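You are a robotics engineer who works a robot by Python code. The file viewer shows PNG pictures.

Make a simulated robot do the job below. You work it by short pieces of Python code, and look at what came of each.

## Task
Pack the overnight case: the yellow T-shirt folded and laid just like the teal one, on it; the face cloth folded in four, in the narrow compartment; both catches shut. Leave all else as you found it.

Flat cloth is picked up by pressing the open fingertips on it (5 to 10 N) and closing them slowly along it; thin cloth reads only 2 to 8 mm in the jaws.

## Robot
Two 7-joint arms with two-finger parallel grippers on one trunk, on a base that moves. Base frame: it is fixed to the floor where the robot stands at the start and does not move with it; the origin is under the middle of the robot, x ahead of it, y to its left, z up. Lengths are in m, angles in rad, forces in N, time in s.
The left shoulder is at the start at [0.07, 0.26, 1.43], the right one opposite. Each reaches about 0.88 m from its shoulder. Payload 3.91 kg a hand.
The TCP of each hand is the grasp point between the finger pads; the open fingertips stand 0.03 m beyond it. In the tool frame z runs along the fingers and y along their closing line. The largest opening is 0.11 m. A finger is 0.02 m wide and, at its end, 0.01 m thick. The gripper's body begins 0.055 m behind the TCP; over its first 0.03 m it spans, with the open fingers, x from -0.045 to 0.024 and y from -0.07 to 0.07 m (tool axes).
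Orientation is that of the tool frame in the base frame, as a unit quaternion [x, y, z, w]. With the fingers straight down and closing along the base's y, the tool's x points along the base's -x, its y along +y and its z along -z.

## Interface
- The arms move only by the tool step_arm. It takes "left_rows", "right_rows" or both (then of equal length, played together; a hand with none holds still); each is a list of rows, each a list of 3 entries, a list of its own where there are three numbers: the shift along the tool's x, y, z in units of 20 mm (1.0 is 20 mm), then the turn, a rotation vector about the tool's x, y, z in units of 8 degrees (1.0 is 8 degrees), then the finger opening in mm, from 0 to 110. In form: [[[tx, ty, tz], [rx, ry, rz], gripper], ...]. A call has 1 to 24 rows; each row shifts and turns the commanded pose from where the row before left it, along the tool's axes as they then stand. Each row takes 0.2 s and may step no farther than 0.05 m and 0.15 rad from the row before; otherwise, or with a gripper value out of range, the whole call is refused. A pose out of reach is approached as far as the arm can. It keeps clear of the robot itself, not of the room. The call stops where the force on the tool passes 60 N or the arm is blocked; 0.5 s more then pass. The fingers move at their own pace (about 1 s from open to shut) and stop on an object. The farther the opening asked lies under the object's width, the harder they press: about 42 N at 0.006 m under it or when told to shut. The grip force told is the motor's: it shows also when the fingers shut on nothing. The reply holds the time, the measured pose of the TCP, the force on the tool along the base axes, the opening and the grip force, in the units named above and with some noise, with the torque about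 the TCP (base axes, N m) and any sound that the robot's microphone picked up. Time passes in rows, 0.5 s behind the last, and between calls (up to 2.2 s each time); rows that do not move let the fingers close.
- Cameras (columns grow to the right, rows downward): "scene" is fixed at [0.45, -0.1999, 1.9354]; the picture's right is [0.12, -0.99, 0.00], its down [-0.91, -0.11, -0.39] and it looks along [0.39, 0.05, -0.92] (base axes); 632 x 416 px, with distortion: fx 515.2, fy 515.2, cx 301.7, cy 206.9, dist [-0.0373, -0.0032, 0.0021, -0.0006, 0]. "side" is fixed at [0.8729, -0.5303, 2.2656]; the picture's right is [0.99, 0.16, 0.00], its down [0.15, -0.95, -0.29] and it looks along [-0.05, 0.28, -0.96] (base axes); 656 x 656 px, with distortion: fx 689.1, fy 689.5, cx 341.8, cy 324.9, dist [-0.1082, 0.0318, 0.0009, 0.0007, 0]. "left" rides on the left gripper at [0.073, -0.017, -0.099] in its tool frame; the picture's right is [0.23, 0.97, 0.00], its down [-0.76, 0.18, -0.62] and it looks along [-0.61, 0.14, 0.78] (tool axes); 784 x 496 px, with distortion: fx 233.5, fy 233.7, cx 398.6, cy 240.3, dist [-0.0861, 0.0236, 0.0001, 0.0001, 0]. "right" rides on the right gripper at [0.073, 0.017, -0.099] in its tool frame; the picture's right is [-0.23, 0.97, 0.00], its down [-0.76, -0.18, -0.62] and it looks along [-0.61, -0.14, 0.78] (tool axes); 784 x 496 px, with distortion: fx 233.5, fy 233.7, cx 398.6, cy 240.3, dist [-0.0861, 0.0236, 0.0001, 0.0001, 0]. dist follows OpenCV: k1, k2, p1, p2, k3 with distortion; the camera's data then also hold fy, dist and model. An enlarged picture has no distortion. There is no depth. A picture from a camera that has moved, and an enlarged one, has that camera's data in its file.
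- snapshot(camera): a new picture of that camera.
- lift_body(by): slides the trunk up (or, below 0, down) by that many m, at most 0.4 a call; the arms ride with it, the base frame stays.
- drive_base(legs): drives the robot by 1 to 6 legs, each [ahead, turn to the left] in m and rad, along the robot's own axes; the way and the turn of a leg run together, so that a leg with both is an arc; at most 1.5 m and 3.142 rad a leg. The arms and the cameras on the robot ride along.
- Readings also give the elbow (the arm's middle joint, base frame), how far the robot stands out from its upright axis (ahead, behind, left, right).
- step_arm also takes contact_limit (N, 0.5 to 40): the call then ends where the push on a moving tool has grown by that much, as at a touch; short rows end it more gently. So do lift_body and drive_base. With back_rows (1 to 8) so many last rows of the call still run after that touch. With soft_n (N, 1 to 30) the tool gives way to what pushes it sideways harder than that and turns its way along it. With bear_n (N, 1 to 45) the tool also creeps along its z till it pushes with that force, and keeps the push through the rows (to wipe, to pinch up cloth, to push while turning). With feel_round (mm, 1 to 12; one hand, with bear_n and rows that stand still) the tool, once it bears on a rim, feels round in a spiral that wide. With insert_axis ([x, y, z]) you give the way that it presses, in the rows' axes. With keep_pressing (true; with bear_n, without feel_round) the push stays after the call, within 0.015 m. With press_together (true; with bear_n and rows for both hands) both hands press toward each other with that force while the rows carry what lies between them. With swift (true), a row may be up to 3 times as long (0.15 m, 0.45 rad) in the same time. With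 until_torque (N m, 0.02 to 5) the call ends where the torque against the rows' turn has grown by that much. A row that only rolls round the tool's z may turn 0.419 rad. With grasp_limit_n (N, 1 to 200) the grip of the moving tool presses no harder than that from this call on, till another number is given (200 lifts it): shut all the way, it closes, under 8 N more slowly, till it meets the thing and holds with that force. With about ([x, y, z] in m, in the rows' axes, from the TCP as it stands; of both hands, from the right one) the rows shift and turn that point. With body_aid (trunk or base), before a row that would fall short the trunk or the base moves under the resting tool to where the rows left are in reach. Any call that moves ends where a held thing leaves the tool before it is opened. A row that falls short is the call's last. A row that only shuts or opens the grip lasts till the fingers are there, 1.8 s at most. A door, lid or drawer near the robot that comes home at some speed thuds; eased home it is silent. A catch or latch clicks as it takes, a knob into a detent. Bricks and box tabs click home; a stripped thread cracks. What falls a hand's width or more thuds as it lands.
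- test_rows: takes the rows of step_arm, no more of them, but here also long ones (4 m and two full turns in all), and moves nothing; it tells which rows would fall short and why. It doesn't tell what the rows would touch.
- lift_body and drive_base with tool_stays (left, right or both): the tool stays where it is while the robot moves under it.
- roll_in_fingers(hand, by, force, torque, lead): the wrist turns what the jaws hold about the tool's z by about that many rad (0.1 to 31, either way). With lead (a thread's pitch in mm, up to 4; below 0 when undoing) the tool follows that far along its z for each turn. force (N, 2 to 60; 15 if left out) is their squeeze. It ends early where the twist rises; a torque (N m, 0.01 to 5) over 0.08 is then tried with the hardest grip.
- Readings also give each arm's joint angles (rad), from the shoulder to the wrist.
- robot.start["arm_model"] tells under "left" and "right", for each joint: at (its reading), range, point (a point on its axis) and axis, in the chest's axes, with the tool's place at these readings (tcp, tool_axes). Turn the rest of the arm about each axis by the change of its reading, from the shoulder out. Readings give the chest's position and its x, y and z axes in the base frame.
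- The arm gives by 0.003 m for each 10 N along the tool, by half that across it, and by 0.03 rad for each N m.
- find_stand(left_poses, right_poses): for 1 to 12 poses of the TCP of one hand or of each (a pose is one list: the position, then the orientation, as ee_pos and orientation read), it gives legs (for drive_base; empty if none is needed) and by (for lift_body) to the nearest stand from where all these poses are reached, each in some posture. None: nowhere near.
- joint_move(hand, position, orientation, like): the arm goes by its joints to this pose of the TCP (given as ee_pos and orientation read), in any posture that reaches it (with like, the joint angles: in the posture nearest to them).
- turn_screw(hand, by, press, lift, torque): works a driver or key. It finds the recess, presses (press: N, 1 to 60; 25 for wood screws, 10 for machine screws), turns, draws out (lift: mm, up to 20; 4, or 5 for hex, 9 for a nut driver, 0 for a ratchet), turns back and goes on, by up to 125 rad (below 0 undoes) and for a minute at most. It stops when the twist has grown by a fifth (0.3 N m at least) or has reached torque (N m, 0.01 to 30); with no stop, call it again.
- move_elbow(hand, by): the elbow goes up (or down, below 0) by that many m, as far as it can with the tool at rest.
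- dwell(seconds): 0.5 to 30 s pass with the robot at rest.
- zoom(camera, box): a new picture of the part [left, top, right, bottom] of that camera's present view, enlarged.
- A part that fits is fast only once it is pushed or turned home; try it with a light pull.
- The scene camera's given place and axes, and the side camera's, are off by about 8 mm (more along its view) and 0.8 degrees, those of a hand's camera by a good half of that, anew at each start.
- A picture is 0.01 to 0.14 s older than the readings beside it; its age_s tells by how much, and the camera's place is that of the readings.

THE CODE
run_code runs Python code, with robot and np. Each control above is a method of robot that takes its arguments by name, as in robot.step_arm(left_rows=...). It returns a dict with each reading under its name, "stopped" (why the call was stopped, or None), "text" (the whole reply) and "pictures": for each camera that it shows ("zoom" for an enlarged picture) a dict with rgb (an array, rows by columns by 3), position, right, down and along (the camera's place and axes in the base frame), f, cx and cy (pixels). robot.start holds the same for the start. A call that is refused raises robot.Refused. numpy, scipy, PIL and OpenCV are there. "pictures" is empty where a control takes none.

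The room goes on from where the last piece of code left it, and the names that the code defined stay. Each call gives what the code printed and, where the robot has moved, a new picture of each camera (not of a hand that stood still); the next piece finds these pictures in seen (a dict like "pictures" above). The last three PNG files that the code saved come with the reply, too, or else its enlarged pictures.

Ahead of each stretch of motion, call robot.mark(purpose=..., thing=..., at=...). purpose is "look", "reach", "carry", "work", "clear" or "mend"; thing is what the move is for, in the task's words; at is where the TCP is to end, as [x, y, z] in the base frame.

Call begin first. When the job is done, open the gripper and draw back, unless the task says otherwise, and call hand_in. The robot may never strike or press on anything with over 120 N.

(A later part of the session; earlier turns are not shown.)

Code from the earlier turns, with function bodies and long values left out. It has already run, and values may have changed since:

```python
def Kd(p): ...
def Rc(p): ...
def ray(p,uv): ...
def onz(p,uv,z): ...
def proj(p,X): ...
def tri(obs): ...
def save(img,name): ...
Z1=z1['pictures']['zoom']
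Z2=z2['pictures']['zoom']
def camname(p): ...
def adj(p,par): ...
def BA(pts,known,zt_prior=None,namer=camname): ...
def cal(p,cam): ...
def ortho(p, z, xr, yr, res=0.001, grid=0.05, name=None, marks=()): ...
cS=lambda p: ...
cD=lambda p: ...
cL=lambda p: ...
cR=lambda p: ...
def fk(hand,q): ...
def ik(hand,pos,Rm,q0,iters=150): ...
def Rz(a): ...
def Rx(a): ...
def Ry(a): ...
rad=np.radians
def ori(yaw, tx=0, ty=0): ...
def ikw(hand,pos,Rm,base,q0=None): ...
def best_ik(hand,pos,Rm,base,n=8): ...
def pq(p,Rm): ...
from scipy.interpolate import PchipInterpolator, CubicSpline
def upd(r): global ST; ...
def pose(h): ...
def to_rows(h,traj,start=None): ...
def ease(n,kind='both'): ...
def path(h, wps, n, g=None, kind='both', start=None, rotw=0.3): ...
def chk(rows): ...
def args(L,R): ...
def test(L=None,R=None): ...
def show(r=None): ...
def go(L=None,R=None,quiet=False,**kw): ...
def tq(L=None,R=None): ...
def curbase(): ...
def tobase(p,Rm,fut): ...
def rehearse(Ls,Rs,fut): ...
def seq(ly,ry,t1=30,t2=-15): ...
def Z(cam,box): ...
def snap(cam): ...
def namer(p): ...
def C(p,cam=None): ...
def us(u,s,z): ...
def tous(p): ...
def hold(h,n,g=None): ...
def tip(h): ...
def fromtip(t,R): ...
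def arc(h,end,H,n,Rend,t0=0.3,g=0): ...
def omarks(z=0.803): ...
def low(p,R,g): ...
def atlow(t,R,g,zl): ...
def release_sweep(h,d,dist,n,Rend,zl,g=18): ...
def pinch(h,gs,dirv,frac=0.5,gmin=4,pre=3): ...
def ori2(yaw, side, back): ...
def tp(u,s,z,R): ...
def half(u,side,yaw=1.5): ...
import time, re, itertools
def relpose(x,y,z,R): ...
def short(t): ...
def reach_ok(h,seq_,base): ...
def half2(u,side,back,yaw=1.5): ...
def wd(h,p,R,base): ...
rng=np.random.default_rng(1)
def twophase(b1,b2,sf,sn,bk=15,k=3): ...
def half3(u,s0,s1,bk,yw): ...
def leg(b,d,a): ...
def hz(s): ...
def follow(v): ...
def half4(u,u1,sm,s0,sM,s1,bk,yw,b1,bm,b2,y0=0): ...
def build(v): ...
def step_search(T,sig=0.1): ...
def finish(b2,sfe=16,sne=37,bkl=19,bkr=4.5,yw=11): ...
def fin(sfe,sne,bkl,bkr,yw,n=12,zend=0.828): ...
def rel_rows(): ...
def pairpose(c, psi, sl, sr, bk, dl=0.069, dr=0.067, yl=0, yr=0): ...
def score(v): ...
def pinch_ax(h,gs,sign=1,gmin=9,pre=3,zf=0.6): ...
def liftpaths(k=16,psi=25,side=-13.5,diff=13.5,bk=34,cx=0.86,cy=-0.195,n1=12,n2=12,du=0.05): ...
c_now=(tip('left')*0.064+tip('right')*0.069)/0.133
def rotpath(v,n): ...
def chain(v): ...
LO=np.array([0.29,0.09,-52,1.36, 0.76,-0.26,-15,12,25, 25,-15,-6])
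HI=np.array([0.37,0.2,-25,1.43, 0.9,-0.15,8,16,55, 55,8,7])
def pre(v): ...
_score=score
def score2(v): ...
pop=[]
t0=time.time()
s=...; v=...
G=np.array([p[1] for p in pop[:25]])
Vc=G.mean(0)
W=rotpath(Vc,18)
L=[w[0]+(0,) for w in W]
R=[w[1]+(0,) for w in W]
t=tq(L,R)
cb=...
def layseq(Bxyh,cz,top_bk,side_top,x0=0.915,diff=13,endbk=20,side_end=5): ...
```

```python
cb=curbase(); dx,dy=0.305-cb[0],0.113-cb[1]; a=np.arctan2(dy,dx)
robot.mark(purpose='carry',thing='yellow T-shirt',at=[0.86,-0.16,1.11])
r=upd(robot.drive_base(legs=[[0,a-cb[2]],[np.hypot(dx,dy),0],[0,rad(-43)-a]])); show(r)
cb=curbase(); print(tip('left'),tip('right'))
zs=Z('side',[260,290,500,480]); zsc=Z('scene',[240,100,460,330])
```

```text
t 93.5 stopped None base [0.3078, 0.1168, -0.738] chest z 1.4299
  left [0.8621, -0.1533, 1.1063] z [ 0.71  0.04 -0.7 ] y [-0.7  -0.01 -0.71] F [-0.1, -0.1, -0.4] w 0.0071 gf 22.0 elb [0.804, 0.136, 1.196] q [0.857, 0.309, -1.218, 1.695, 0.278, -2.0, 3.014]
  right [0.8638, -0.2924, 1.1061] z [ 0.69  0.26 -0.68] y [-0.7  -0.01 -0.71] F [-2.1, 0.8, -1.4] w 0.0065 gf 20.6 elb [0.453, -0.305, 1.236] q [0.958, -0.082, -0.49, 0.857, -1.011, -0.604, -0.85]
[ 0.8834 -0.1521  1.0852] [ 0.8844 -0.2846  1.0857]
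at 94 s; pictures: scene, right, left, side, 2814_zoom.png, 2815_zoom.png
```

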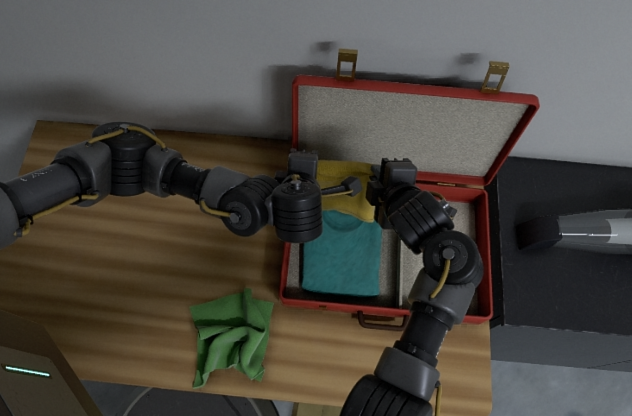

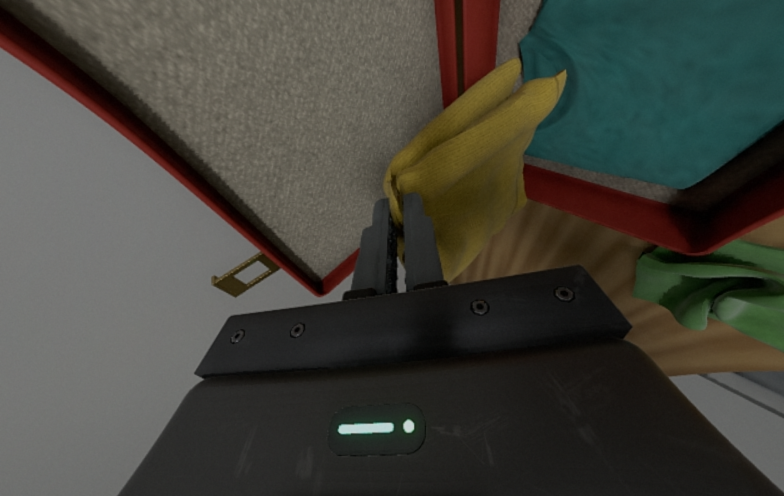

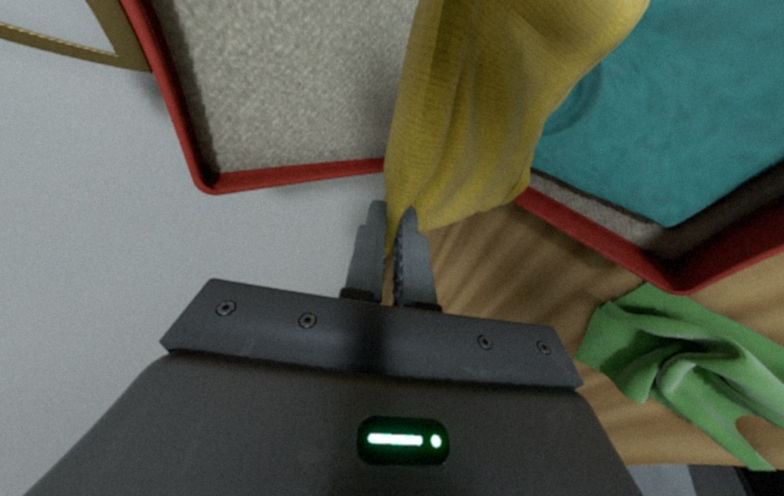

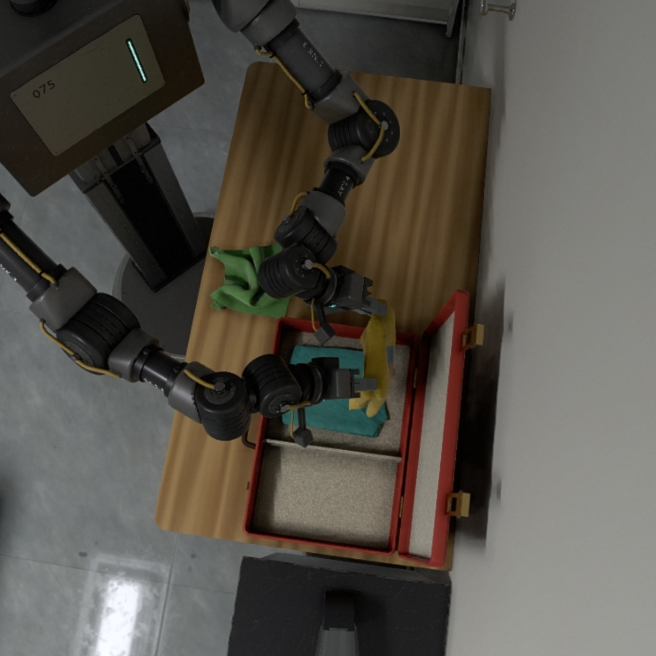

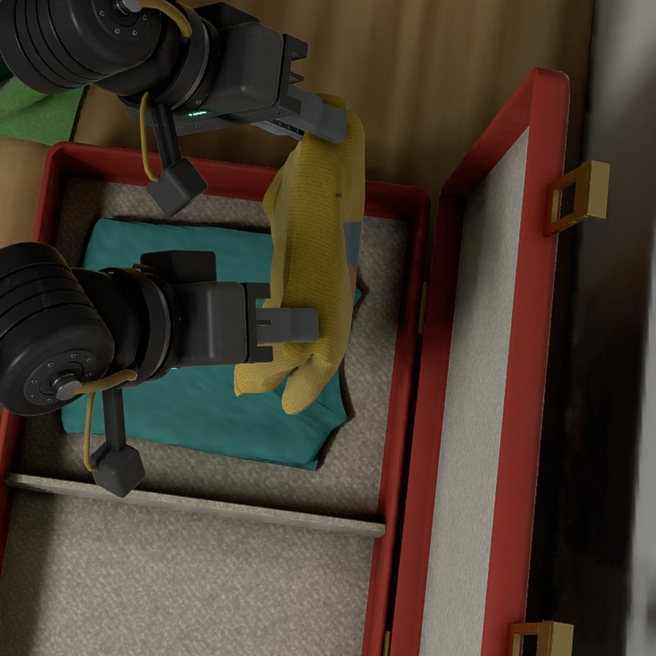

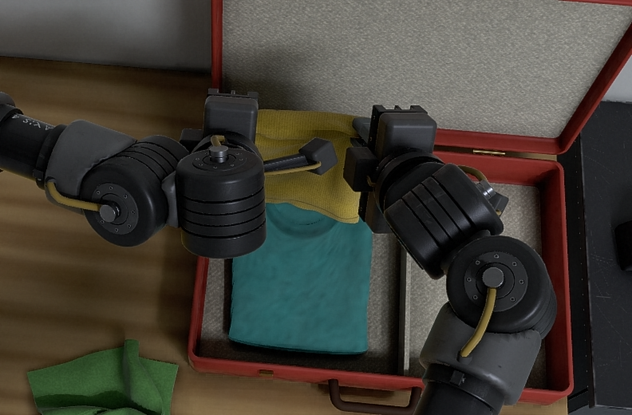

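```python
AR=snap('right'); AL=snap('left')
q1=Z('right',[420,0,660,240]); q2=Z('left',[470,0,784,260])
print('shoulder R',tri([(C(zs),(292,412)),(C(AR),(519,59))]))
print('hem R',tri([(C(zs),(238,393)),(C(AR),(565,70))]),tri([(C(zsc),(357,222)),(C(AR),(565,70))]))
print('teal bottom L',tri([(C(Z1,'side'),(157,105)),(C(Z2,'scene'),(124,297)),(C(AR),(681,189)),(C(AL),(672,226))]))
print('teal collar R',tri([(C(Z1,'side'),(369,275)),(C(Z2,'scene'),(259,119)),(C(AR),(521,40))]))
```

```text
shoulder R (array([ 0.889 , -0.3119,  0.9189]), array([0.0001, 0.0001]))
hem R (array([ 0.8497, -0.3068,  0.9232]), array([0.0019, 0.0019])) (array([ 0.8513, -0.3053,  0.9123]), array([0.0021, 0.0021]))
teal bottom L (array([ 0.7164, -0.1691,  0.8246]), array([0.0002, 0.0005, 0.0028, 0.0024]))
teal collar R (array([ 0.935 , -0.2925,  0.8063]), array([0.0004, 0.0009, 0.001 ]))
at 96 s; pictures: 2819_zoom.png, 2820_zoom.png
```

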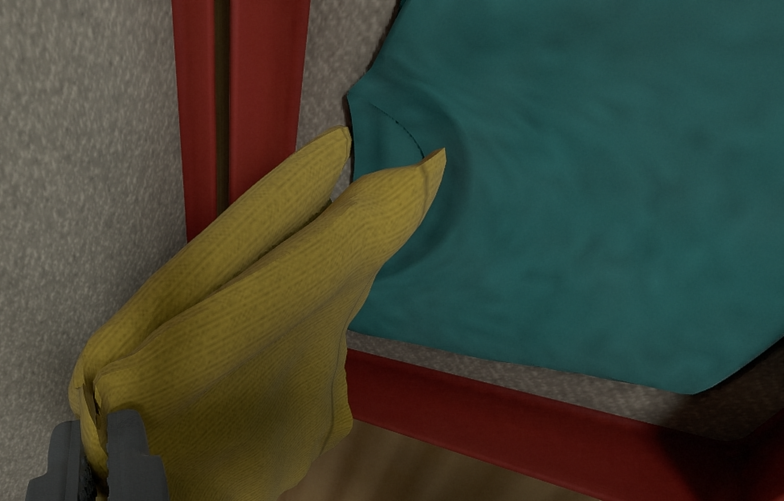

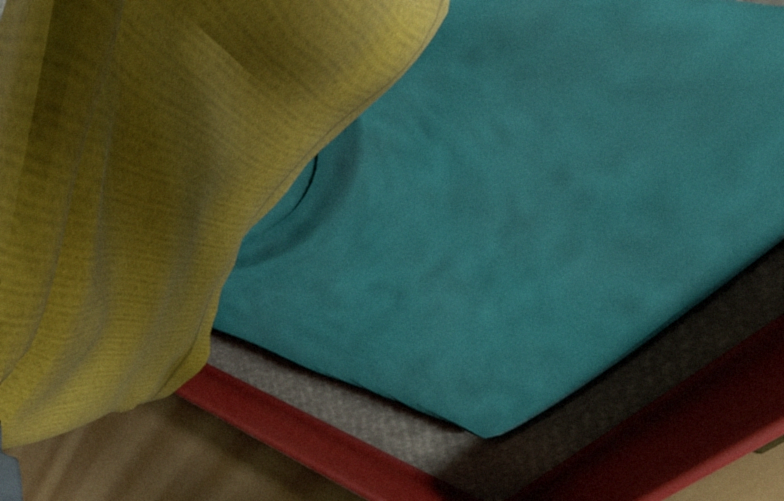

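```python
cb=curbase()
def layseq(cz,x0,top_bk,side_top,endbk=20,side_end=5,diff=13):
    Bc=cb[:3]+(cz,); out=[]
    for c,bk,k,b in (((x0,-0.243,1.085),top_bk,1,cb),((x0,-0.243,1.085-(cb[3]-cz)),top_bk,1,Bc),((x0,-0.243,0.974),top_bk,1,Bc),((0.885,-0.246,0.968),top_bk,0.8,Bc),((0.835,-0.249,0.925),(top_bk+endbk)/2+5,0.5,Bc),((0.79,-0.252,0.878),(top_bk+3*endbk)/4,0.25,Bc),((0.755,-0.254,0.845),endbk,0,Bc),((0.715,-0.255,0.838),6,0,Bc)):
        s_=side_top*k+side_end*(1-k)
        w=pairpose(c,92,s_,s_+diff,-bk,dr=0.064); out.append((w[0]+(b,),w[1]+(b,)))
    return [o[0] for o in out],[o[1] for o in out]
for cz in (1.32,1.34,1.36):
    for x0,bk,st in ((0.947,48,0),(0.947,52,-3),(0.94,48,2)):
        print(cz,x0,bk,st,short(rehearse(*layseq(cz,x0,bk,st),cb)))
```

```text
1.32 0.947 48 0 OK
1.32 0.947 52 -3 OK
1.32 0.94 48 2 OK
1.34 0.947 48 0 OK
1.34 0.947 52 -3 OK
1.34 0.94 48 2 OK
1.36 0.947 48 0 r:3, 4 joint 2 at its end 
1.36 0.947 52 -3 OK
1.36 0.94 48 2 r:3 joint 2 at its end
at 96 s; pictures: scene, side
```

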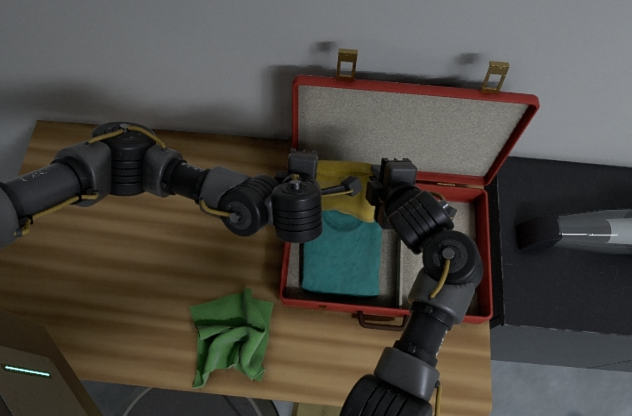

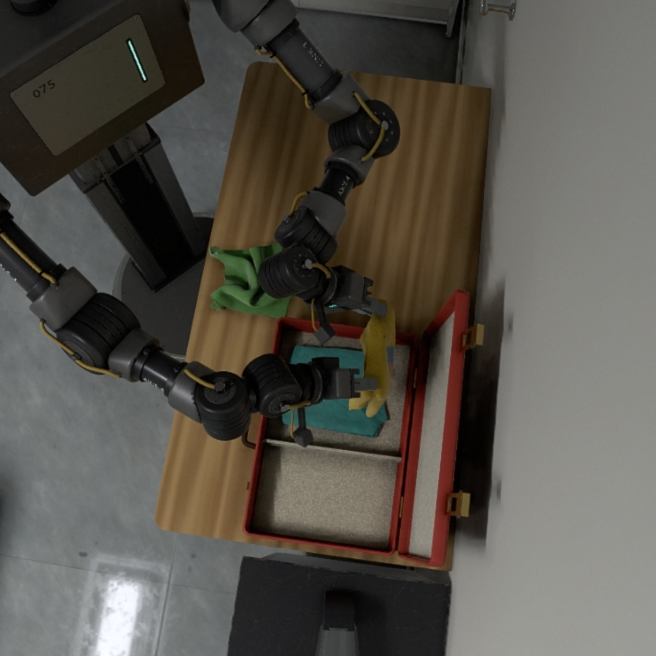

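```python
w=pairpose((0.947,-0.243,1.085),92,0,13,-49,dr=0.064)
L=path('left',[w[0]],7,g=0); R=path('right',[w[1]],7,g=0)
t=tq(L,R); print(t)
if t.startswith('every'):
    robot.mark(purpose='carry',thing='yellow T-shirt',at=[float(x) for x in w[0][0]-[0,0,0.095]])
    go(L,R)
    r=upd(robot.lift_body(by=-0.095)); show(r); cb=curbase()
    zs=Z('side',[300,300,460,470]); q1=Z('right',[360,0,660,260]); q2=Z('left',[360,0,700,280])
```

```text
every row is in reach
t 98.4 stopped None base [0.3078, 0.1168, -0.74] chest z 1.4299
  left [0.9221, -0.1738, 1.1056] z [ 0.75  0.03 -0.66] y [-0.66 -0.02 -0.75] F [0.1, 0.0, -0.7] w 0.0071 gf 22.6 elb [0.812, 0.125, 1.213] q [0.92, 0.304, -1.258, 1.501, 0.426, -1.834, 2.868]
  right [0.9287, -0.3133, 1.1053] z [ 0.73  0.25 -0.64] y [-0.66 -0.02 -0.75] F [-2.2, 0.9, -1.6] w 0.0065 gf 20.8 elb [0.511, -0.268, 1.307] q [1.141, -0.318, 0.225, 0.211, -0.478, -0.731, -1.911]
  > left joints allow a turn about the tool's z of: [3.142, -0.698]
  > right joints allow a turn about the tool's z of: [0.873, -1.047]
t 100.2 stopped None base [0.3078, 0.1168, -0.74] chest z 1.3347
  left [0.9216, -0.174, 1.012] z [ 0.75  0.03 -0.66] y [-0.66 -0.02 -0.75] F [-0.1, 0.0, -0.7] w 0.0071 gf 22.5 elb [0.813, 0.123, 1.12] q [0.93, 0.302, -1.281, 1.497, 0.476, -1.838, 2.834]
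  right [0.9283, -0.3132, 1.0109] z [ 0.73  0.25 -0.64] y [-0.66 -0.02 -0.75] F [-2.2, 1.3, -1.4] w 0.0065 gf 20.7 elb [0.511, -0.27, 1.213] q [1.147, -0.316, 0.218, 0.201, -0.482, -0.724, -1.904]
at 100 s; pictures: scene, right, left, side, 2834_zoom.png, 2835_zoom.png, 2836_zoom.png
```

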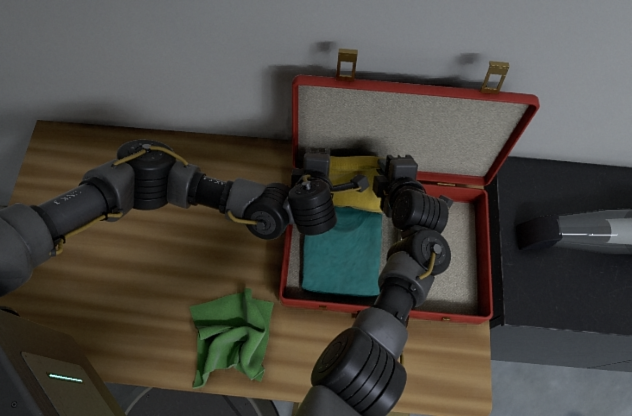

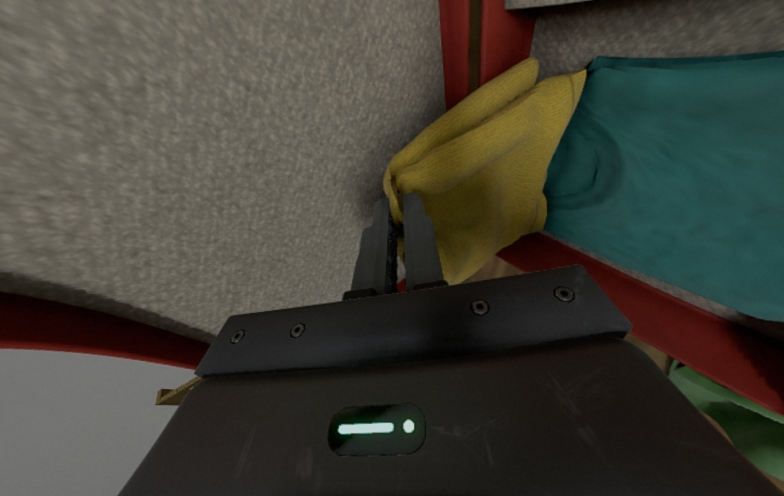

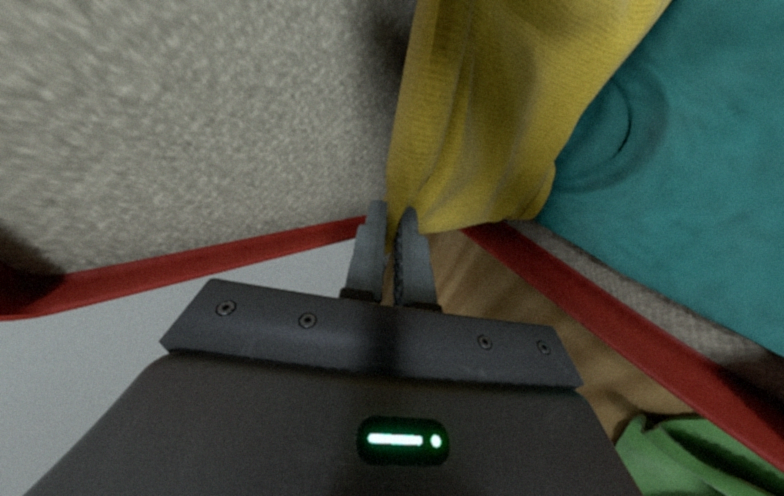

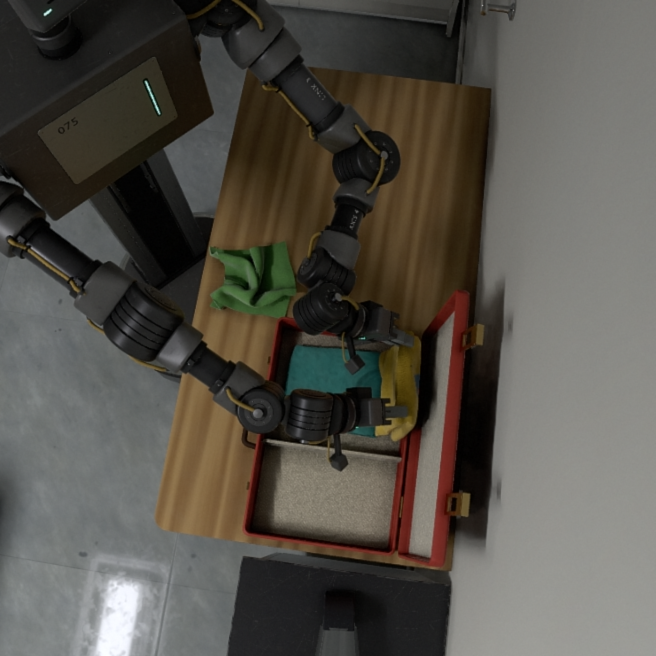

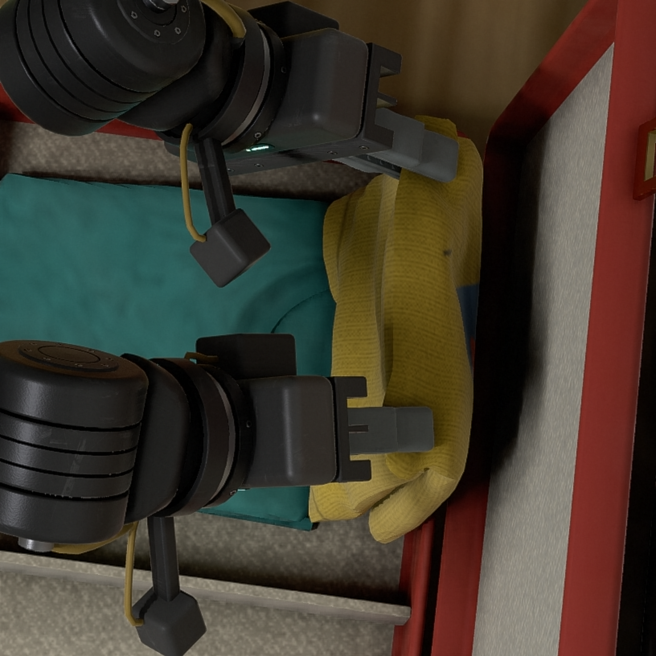

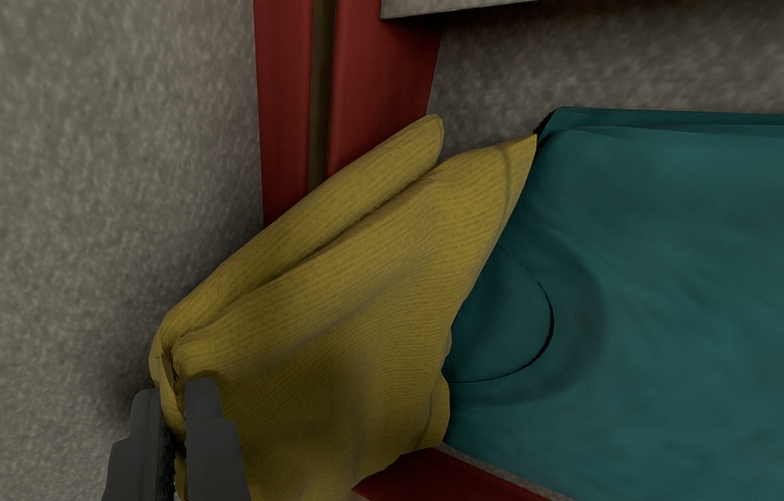

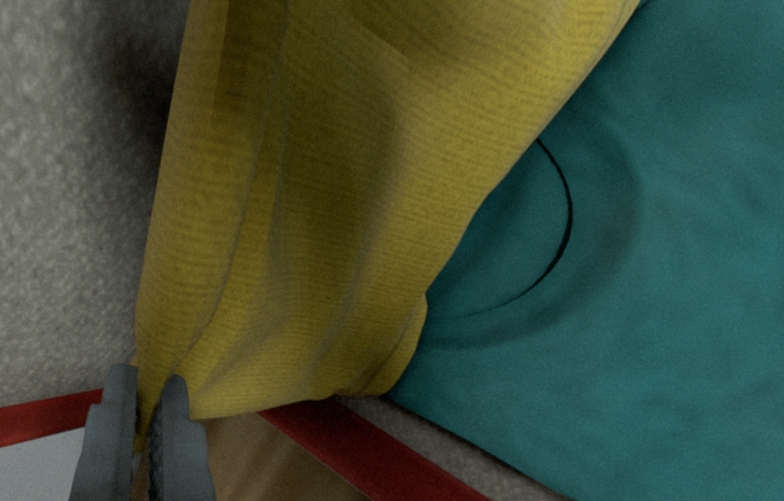

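```python
def pairpath(keys,n,kind='both',g=0):
    # keys: rows of x,y,z,side,bk ; first key is the present pose
    K=np.array(keys,float); d=np.r_[0,np.cumsum(np.linalg.norm(np.diff(K[:,:3],axis=0),axis=1))]; d/=d[-1]
    f=PchipInterpolator(d,K); L=[];R=[]
    for t in np.clip(ease(n,kind),0,1):
        k=f(t); w=pairpose(k[:3],92,k[3],k[3]+13,-k[4],dr=0.064); L.append(w[0]+(g,)); R.append(w[1]+(g,))
    return L,R
L,R=pairpath([(0.947,-0.243,0.991,0,49),(0.943,-0.243,0.977,0,49),(0.915,-0.2445,0.972,0.5,48),(0.88,-0.246,0.962,1,46),(0.85,-0.248,0.94,2,42)],12)
t=tq(L,R); print(t)
if t.startswith('every'):
    robot.mark(purpose='carry',thing='yellow T-shirt',at=[float(x) for x in L[-1][0]])
    go(L,R)
    zs=Z('side',[280,300,440,470]); q1=Z('right',[300,0,620,260]); q2=Z('left',[260,0,640,280])
```

```text
every row is in reach
t 103.8 stopped None base [0.3078, 0.1168, -0.74] chest z 1.3348
  left [0.828, -0.1805, 0.9611] z [ 0.67  0.05 -0.74] y [-0.74 -0.03 -0.67] F [-0.1, -0.3, -0.3] w 0.0071 gf 22.7 elb [0.779, 0.1, 1.097] q [0.873, 0.197, -1.405, 1.517, 0.611, -1.957, 2.882]
  right [0.833, -0.3207, 0.9612] z [ 0.64  0.28 -0.72] y [-0.74 -0.03 -0.67] F [-1.7, 1.0, -1.1] w 0.0065 gf 20.6 elb [0.444, -0.29, 1.116] q [0.869, -0.12, -0.166, 0.754, -1.031, -0.792, -1.189]
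  > left joints allow a turn about the tool's z of: [2.967, -0.349]
  > right joints allow a turn about the tool's z of: [1.396, -3.665]
at 104 s; pictures: scene, right, left, side, 2840_zoom.png, 2841_zoom.png, 2842_zoom.png
```

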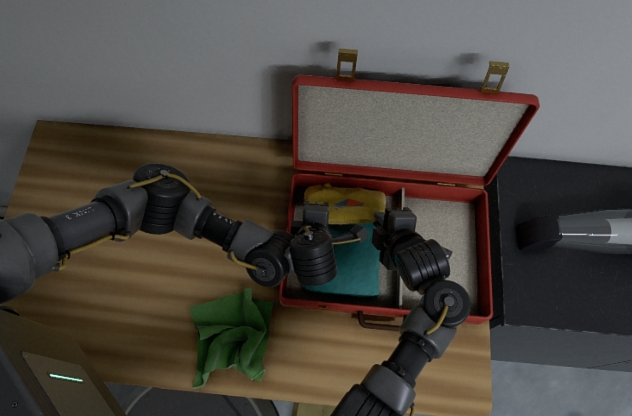

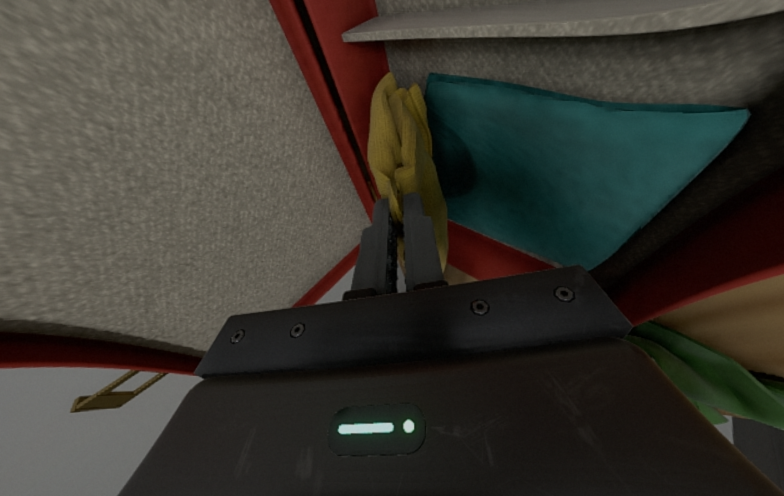

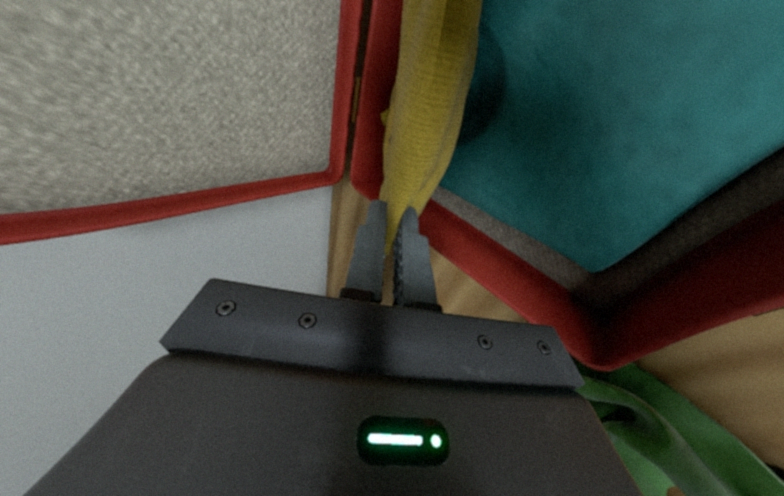

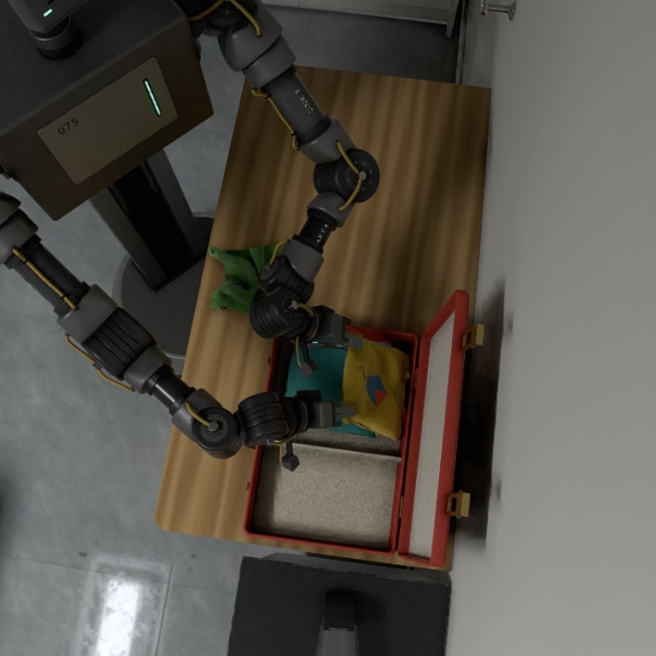

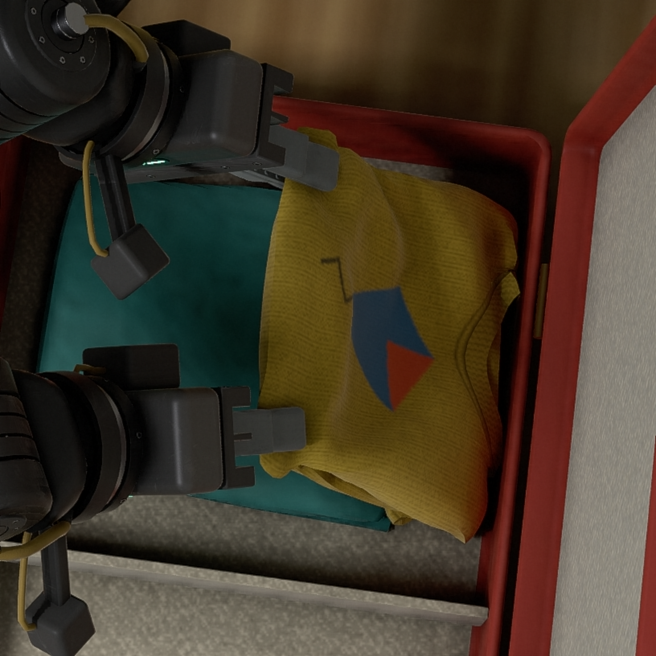

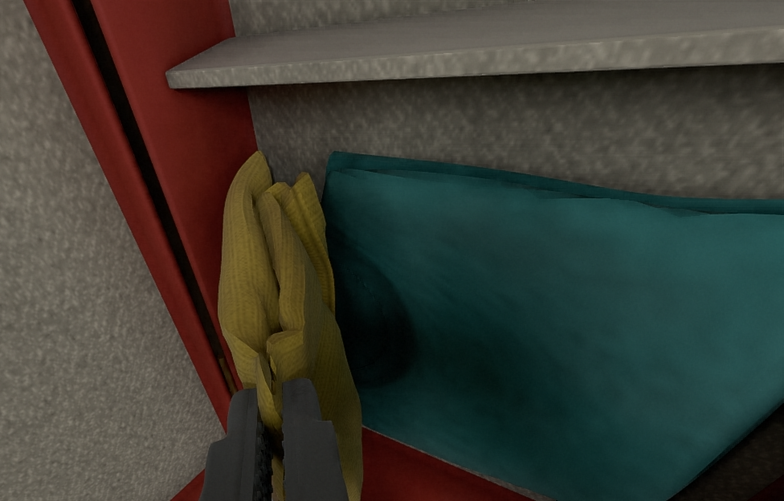

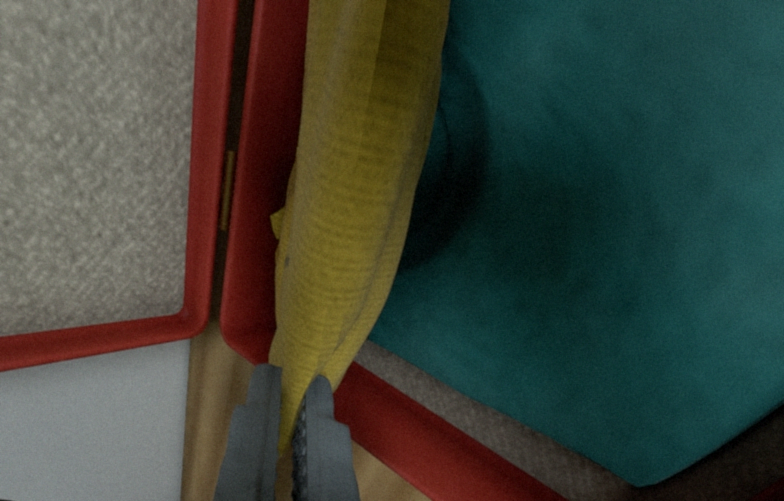

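```python
L,R=pairpath([(0.85,-0.248,0.94,2,42),(0.805,-0.2505,0.903,3,36),(0.772,-0.253,0.872,4,30),(0.752,-0.254,0.852,5,25)],11)
t=tq(L,R); print(t)
def tealmarks(): return [(0.932,-0.19),(0.935,-0.2925),(0.9146,-0.3355),(0.905,-0.157),(0.716,-0.169),(0.718,-0.339)]
if t.startswith('every'):
    robot.mark(purpose='carry',thing='yellow T-shirt',at=[float(x) for x in L[-1][0]])
    go(L,R)
    zs=Z('side',[270,300,440,470]); q1=Z('right',[240,0,620,260]); zsc=Z('scene',[270,170,420,310])
    o=ortho(C(zs),0.83,(0.65,1.0),(-0.40,-0.10),0.0004,name='o1.png',marks=tealmarks())
    o=ortho(C(zsc),0.83,(0.65,1.0),(-0.40,-0.10),0.0004,name='o2.png',marks=tealmarks())
    save(q1['rgb'],'o3.png')
```

```text
every row is in reach
t 106.4 stopped None base [0.3078, 0.1168, -0.74] chest z 1.3348
  left [0.7366, -0.1887, 0.8795] z [ 0.41  0.11 -0.9 ] y [-0.91 -0.03 -0.42] F [0.3, -0.3, 0.4] w 0.0071 gf 22.5 elb [0.692, 0.088, 1.038] q [0.644, 0.016, -1.199, 1.367, 0.661, -1.909, 2.758]
  right [0.7431, -0.3271, 0.8782] z [ 0.39  0.33 -0.86] y [-0.91 -0.02 -0.42] F [-0.5, 0.9, -0.5] w 0.0065 gf 20.4 elb [0.418, -0.305, 1.099] q [0.82, -0.045, -0.178, 0.679, -1.22, -0.918, -1.047]
  > left joints allow a turn about the tool's z of: [3.142, -0.698]
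  > right joints allow a turn about the tool's z of: [2.094, -3.491]
at 106 s; pictures: scene, right, left, side, o1.png, o2.png, o3.png
```

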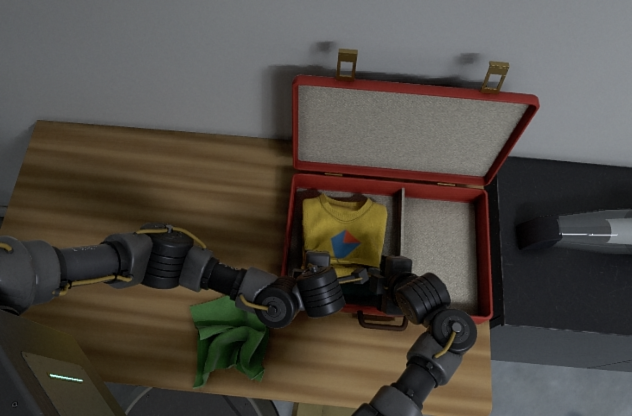

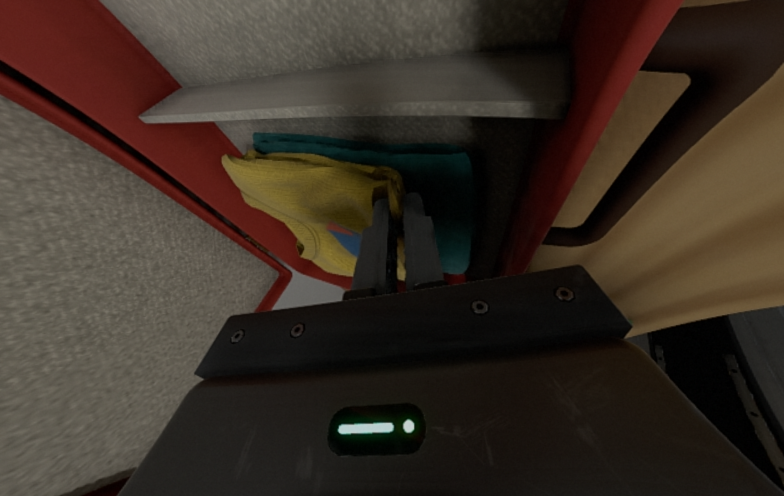

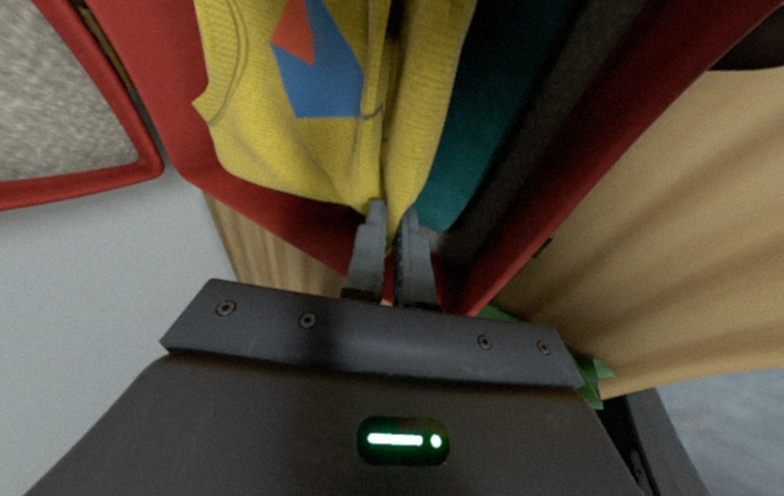

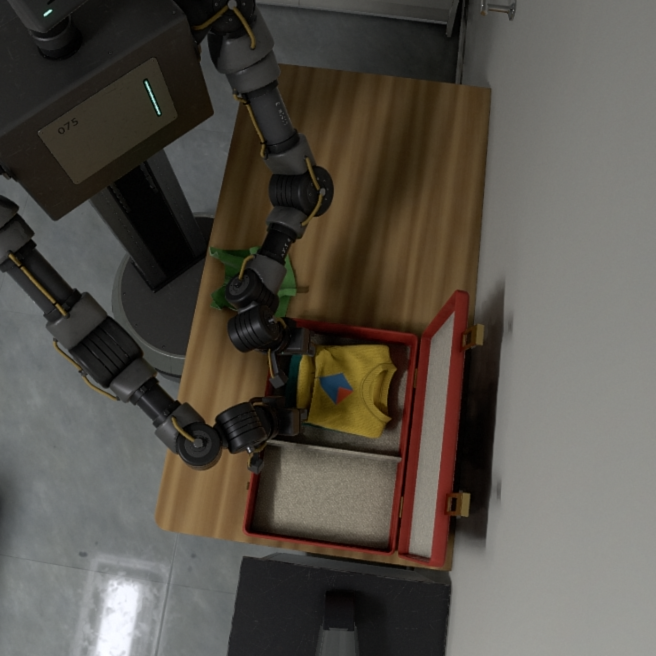

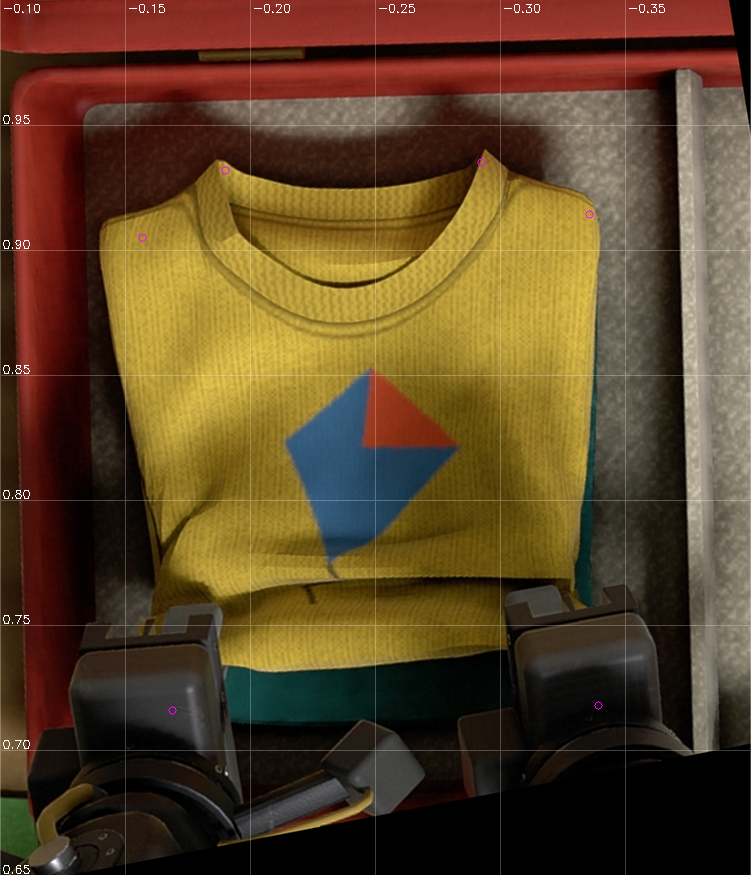

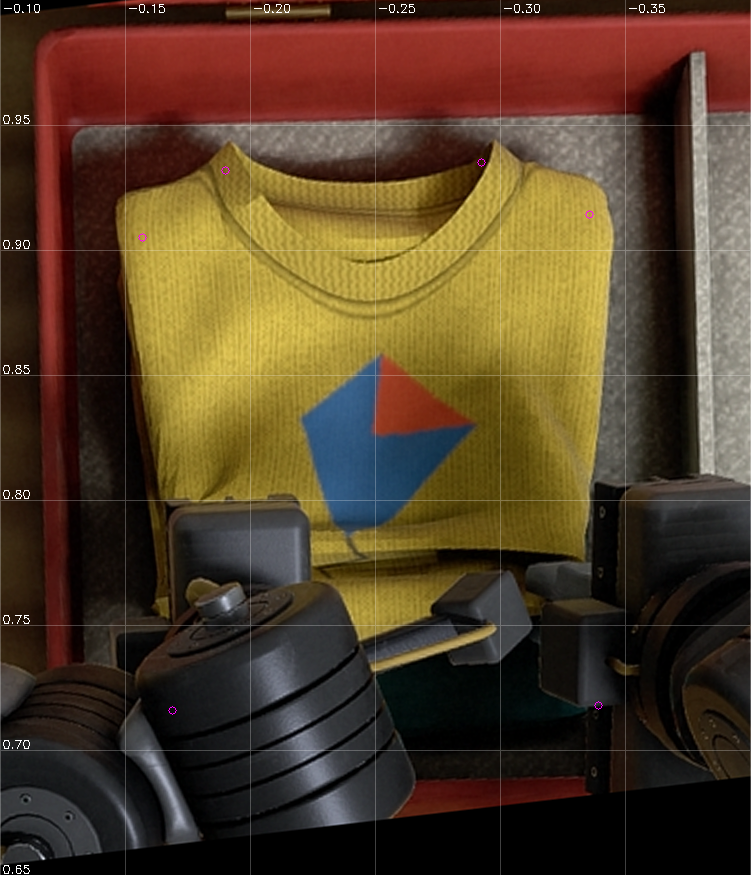

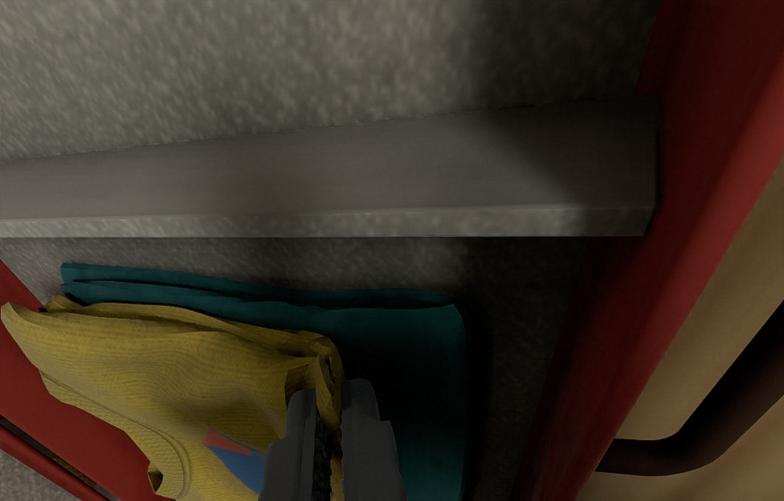

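```python
def pk(x,y,zl,side,bk,g):
    w=pairpose((x,y,0.85),92,side,side+13,-bk,dr=0.064); out=[]
    for p,Rm in w:
        p=p.copy(); p[2]+=zl-low(p,Rm,g); out.append((p,Rm,g))
    return out
print(low(*pose('left'),7),low(*pose('right'),7))
K=[pk(0.750,-0.2545,0.844,5,24,0),pk(0.747,-0.255,0.843,5,21,14),pk(0.742,-0.255,0.842,5,18,22),pk(0.737,-0.255,0.842,5,14,22),pk(0.731,-0.255,0.842,5,10,22),pk(0.725,-0.255,0.841,5,7,22),pk(0.720,-0.255,0.839,5,5,22),pk(0.719,-0.255,0.836,5,5,22),pk(0.719,-0.255,0.836,5,5,22),
   pk(0.720,-0.255,0.850,5,8,22),pk(0.722,-0.255,0.870,5,14,22),pk(0.725,-0.255,0.895,5,21,22),pk(0.73,-0.254,0.92,5,28,22),pk(0.735,-0.252,0.94,5,34,22)]
L=[k[0] for k in K]; R=[k[1] for k in K]
t=tq(L,R); print(t,chk(to_rows('left',L)))
if t.startswith('every'):
    robot.mark(purpose='clear',thing='yellow T-shirt',at=[float(x) for x in L[-1][0]])
    go(L,R)
    zs=Z('side',[270,300,440,470]); q1=Z('right',[300,0,700,260]); zsc=Z('scene',[270,170,420,310])
    o=ortho(C(zs),0.84,(0.65,1.0),(-0.40,-0.10),0.0004,name='o1.png',marks=tealmarks())
    o=ortho(C(zsc),0.84,(0.65,1.0),(-0.40,-0.10),0.0004,name='o2.png',marks=tealmarks())
    save(q1['rgb'],'o3.png')
```

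```text
0.8468978088934912 0.8452448682265677
left hand would fall short: row 12, 13, 14 (row 12: joint 6, 7 at its end (1 is at the shoulder); short by 0.013 m and 0.052 rad; another posture of the arm reaches the last pose) (np.float64(0.026), np.float64(0.122))
at 106 s; pictures: scene, side
```

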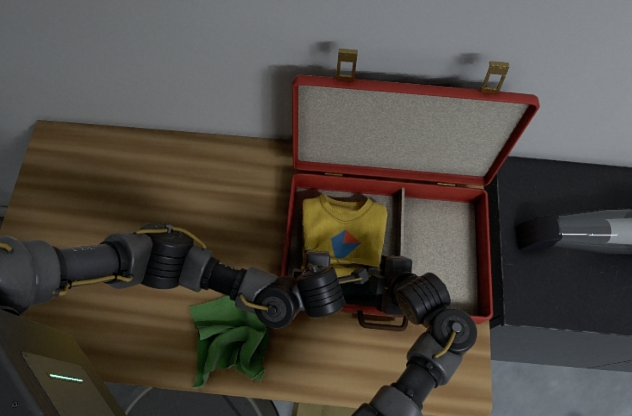

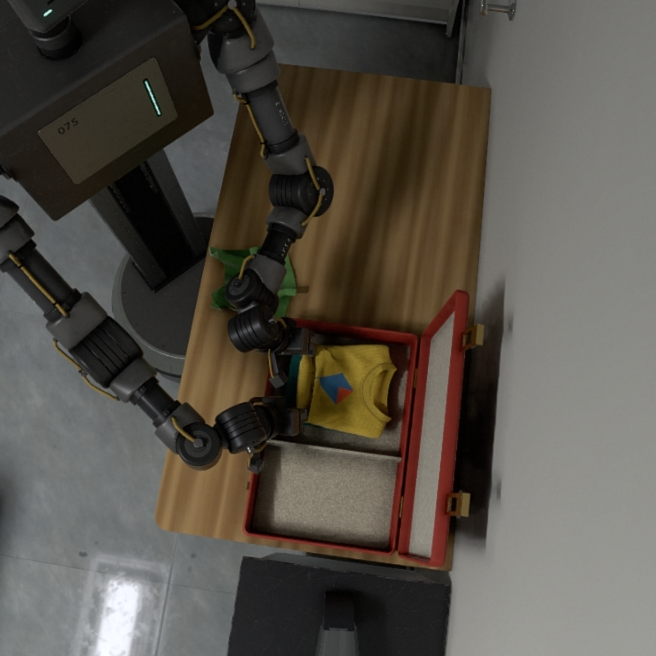

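```python
L=L[:10];R=R[:10]
t=tq(L,R); print(t)
if t.startswith('every'):
    robot.mark(purpose='clear',thing='yellow T-shirt',at=[float(x) for x in L[-1][0]+[0,0,0.095]])
    go(L,R)
    r=upd(robot.lift_body(by=0.094)); show(r); cb=curbase()
    zs=Z('side',[270,300,440,470]); q1=Z('right',[160,20,560,280]); zsc=Z('scene',[270,170,420,310])
    o=ortho(C(zs),0.84,(0.65,1.0),(-0.40,-0.10),0.0004,name='o1.png',marks=tealmarks())
    o=ortho(C(zsc),0.84,(0.65,1.0),(-0.40,-0.10),0.0004,name='o2.png',marks=tealmarks())
    save(q1['rgb'],'o3.png')
```

```text
every row is in reach
t 109.5 stopped None base [0.3078, 0.1168, -0.74] chest z 1.3346
  left [0.7142, -0.1898, 0.8833] z [ 0.13  0.09 -0.99] y [-0.99 -0.04 -0.14] F [-0.3, 0.0, -0.4] w 0.0221 gf 0.1 elb [0.655, 0.086, 1.022] q [0.539, -0.066, -0.887, 1.386, 0.66, -1.958, 2.531]
  right [0.7183, -0.3291, 0.8824] z [ 0.12  0.31 -0.94] y [-0.99 -0.04 -0.14] F [0.1, 0.5, 0.3] w 0.0215 gf 0.0 elb [0.453, -0.311, 1.147] q [0.969, -0.099, -0.117, 0.393, -1.26, -1.176, -1.004]
  > left joints allow a turn about the tool's z of: [2.443, -0.698]
  > right joints allow a turn about the tool's z of: [2.967, -2.094]
t 111.2 stopped None base [0.3078, 0.1168, -0.74] chest z 1.4287
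  left [0.7138, -0.1902, 0.9766] z [ 0.13  0.09 -0.99] y [-0.99 -0.04 -0.14] F [-0.7, -0.1, 0.3] w 0.0221 gf 0.0 elb [0.654, 0.086, 1.116] q [0.536, -0.068, -0.883, 1.384, 0.653, -1.955, 2.534]
  right [0.7179, -0.3285, 0.976] z [ 0.12  0.31 -0.94] y [-0.99 -0.04 -0.14] F [-0.1, 0.6, -0.1] w 0.0215 gf 0.1 elb [0.453, -0.311, 1.24] q [0.967, -0.099, -0.119, 0.396, -1.264, -1.176, -0.998]
at 111 s; pictures: scene, right, left, side, o1.png, o2.png, o3.png
```

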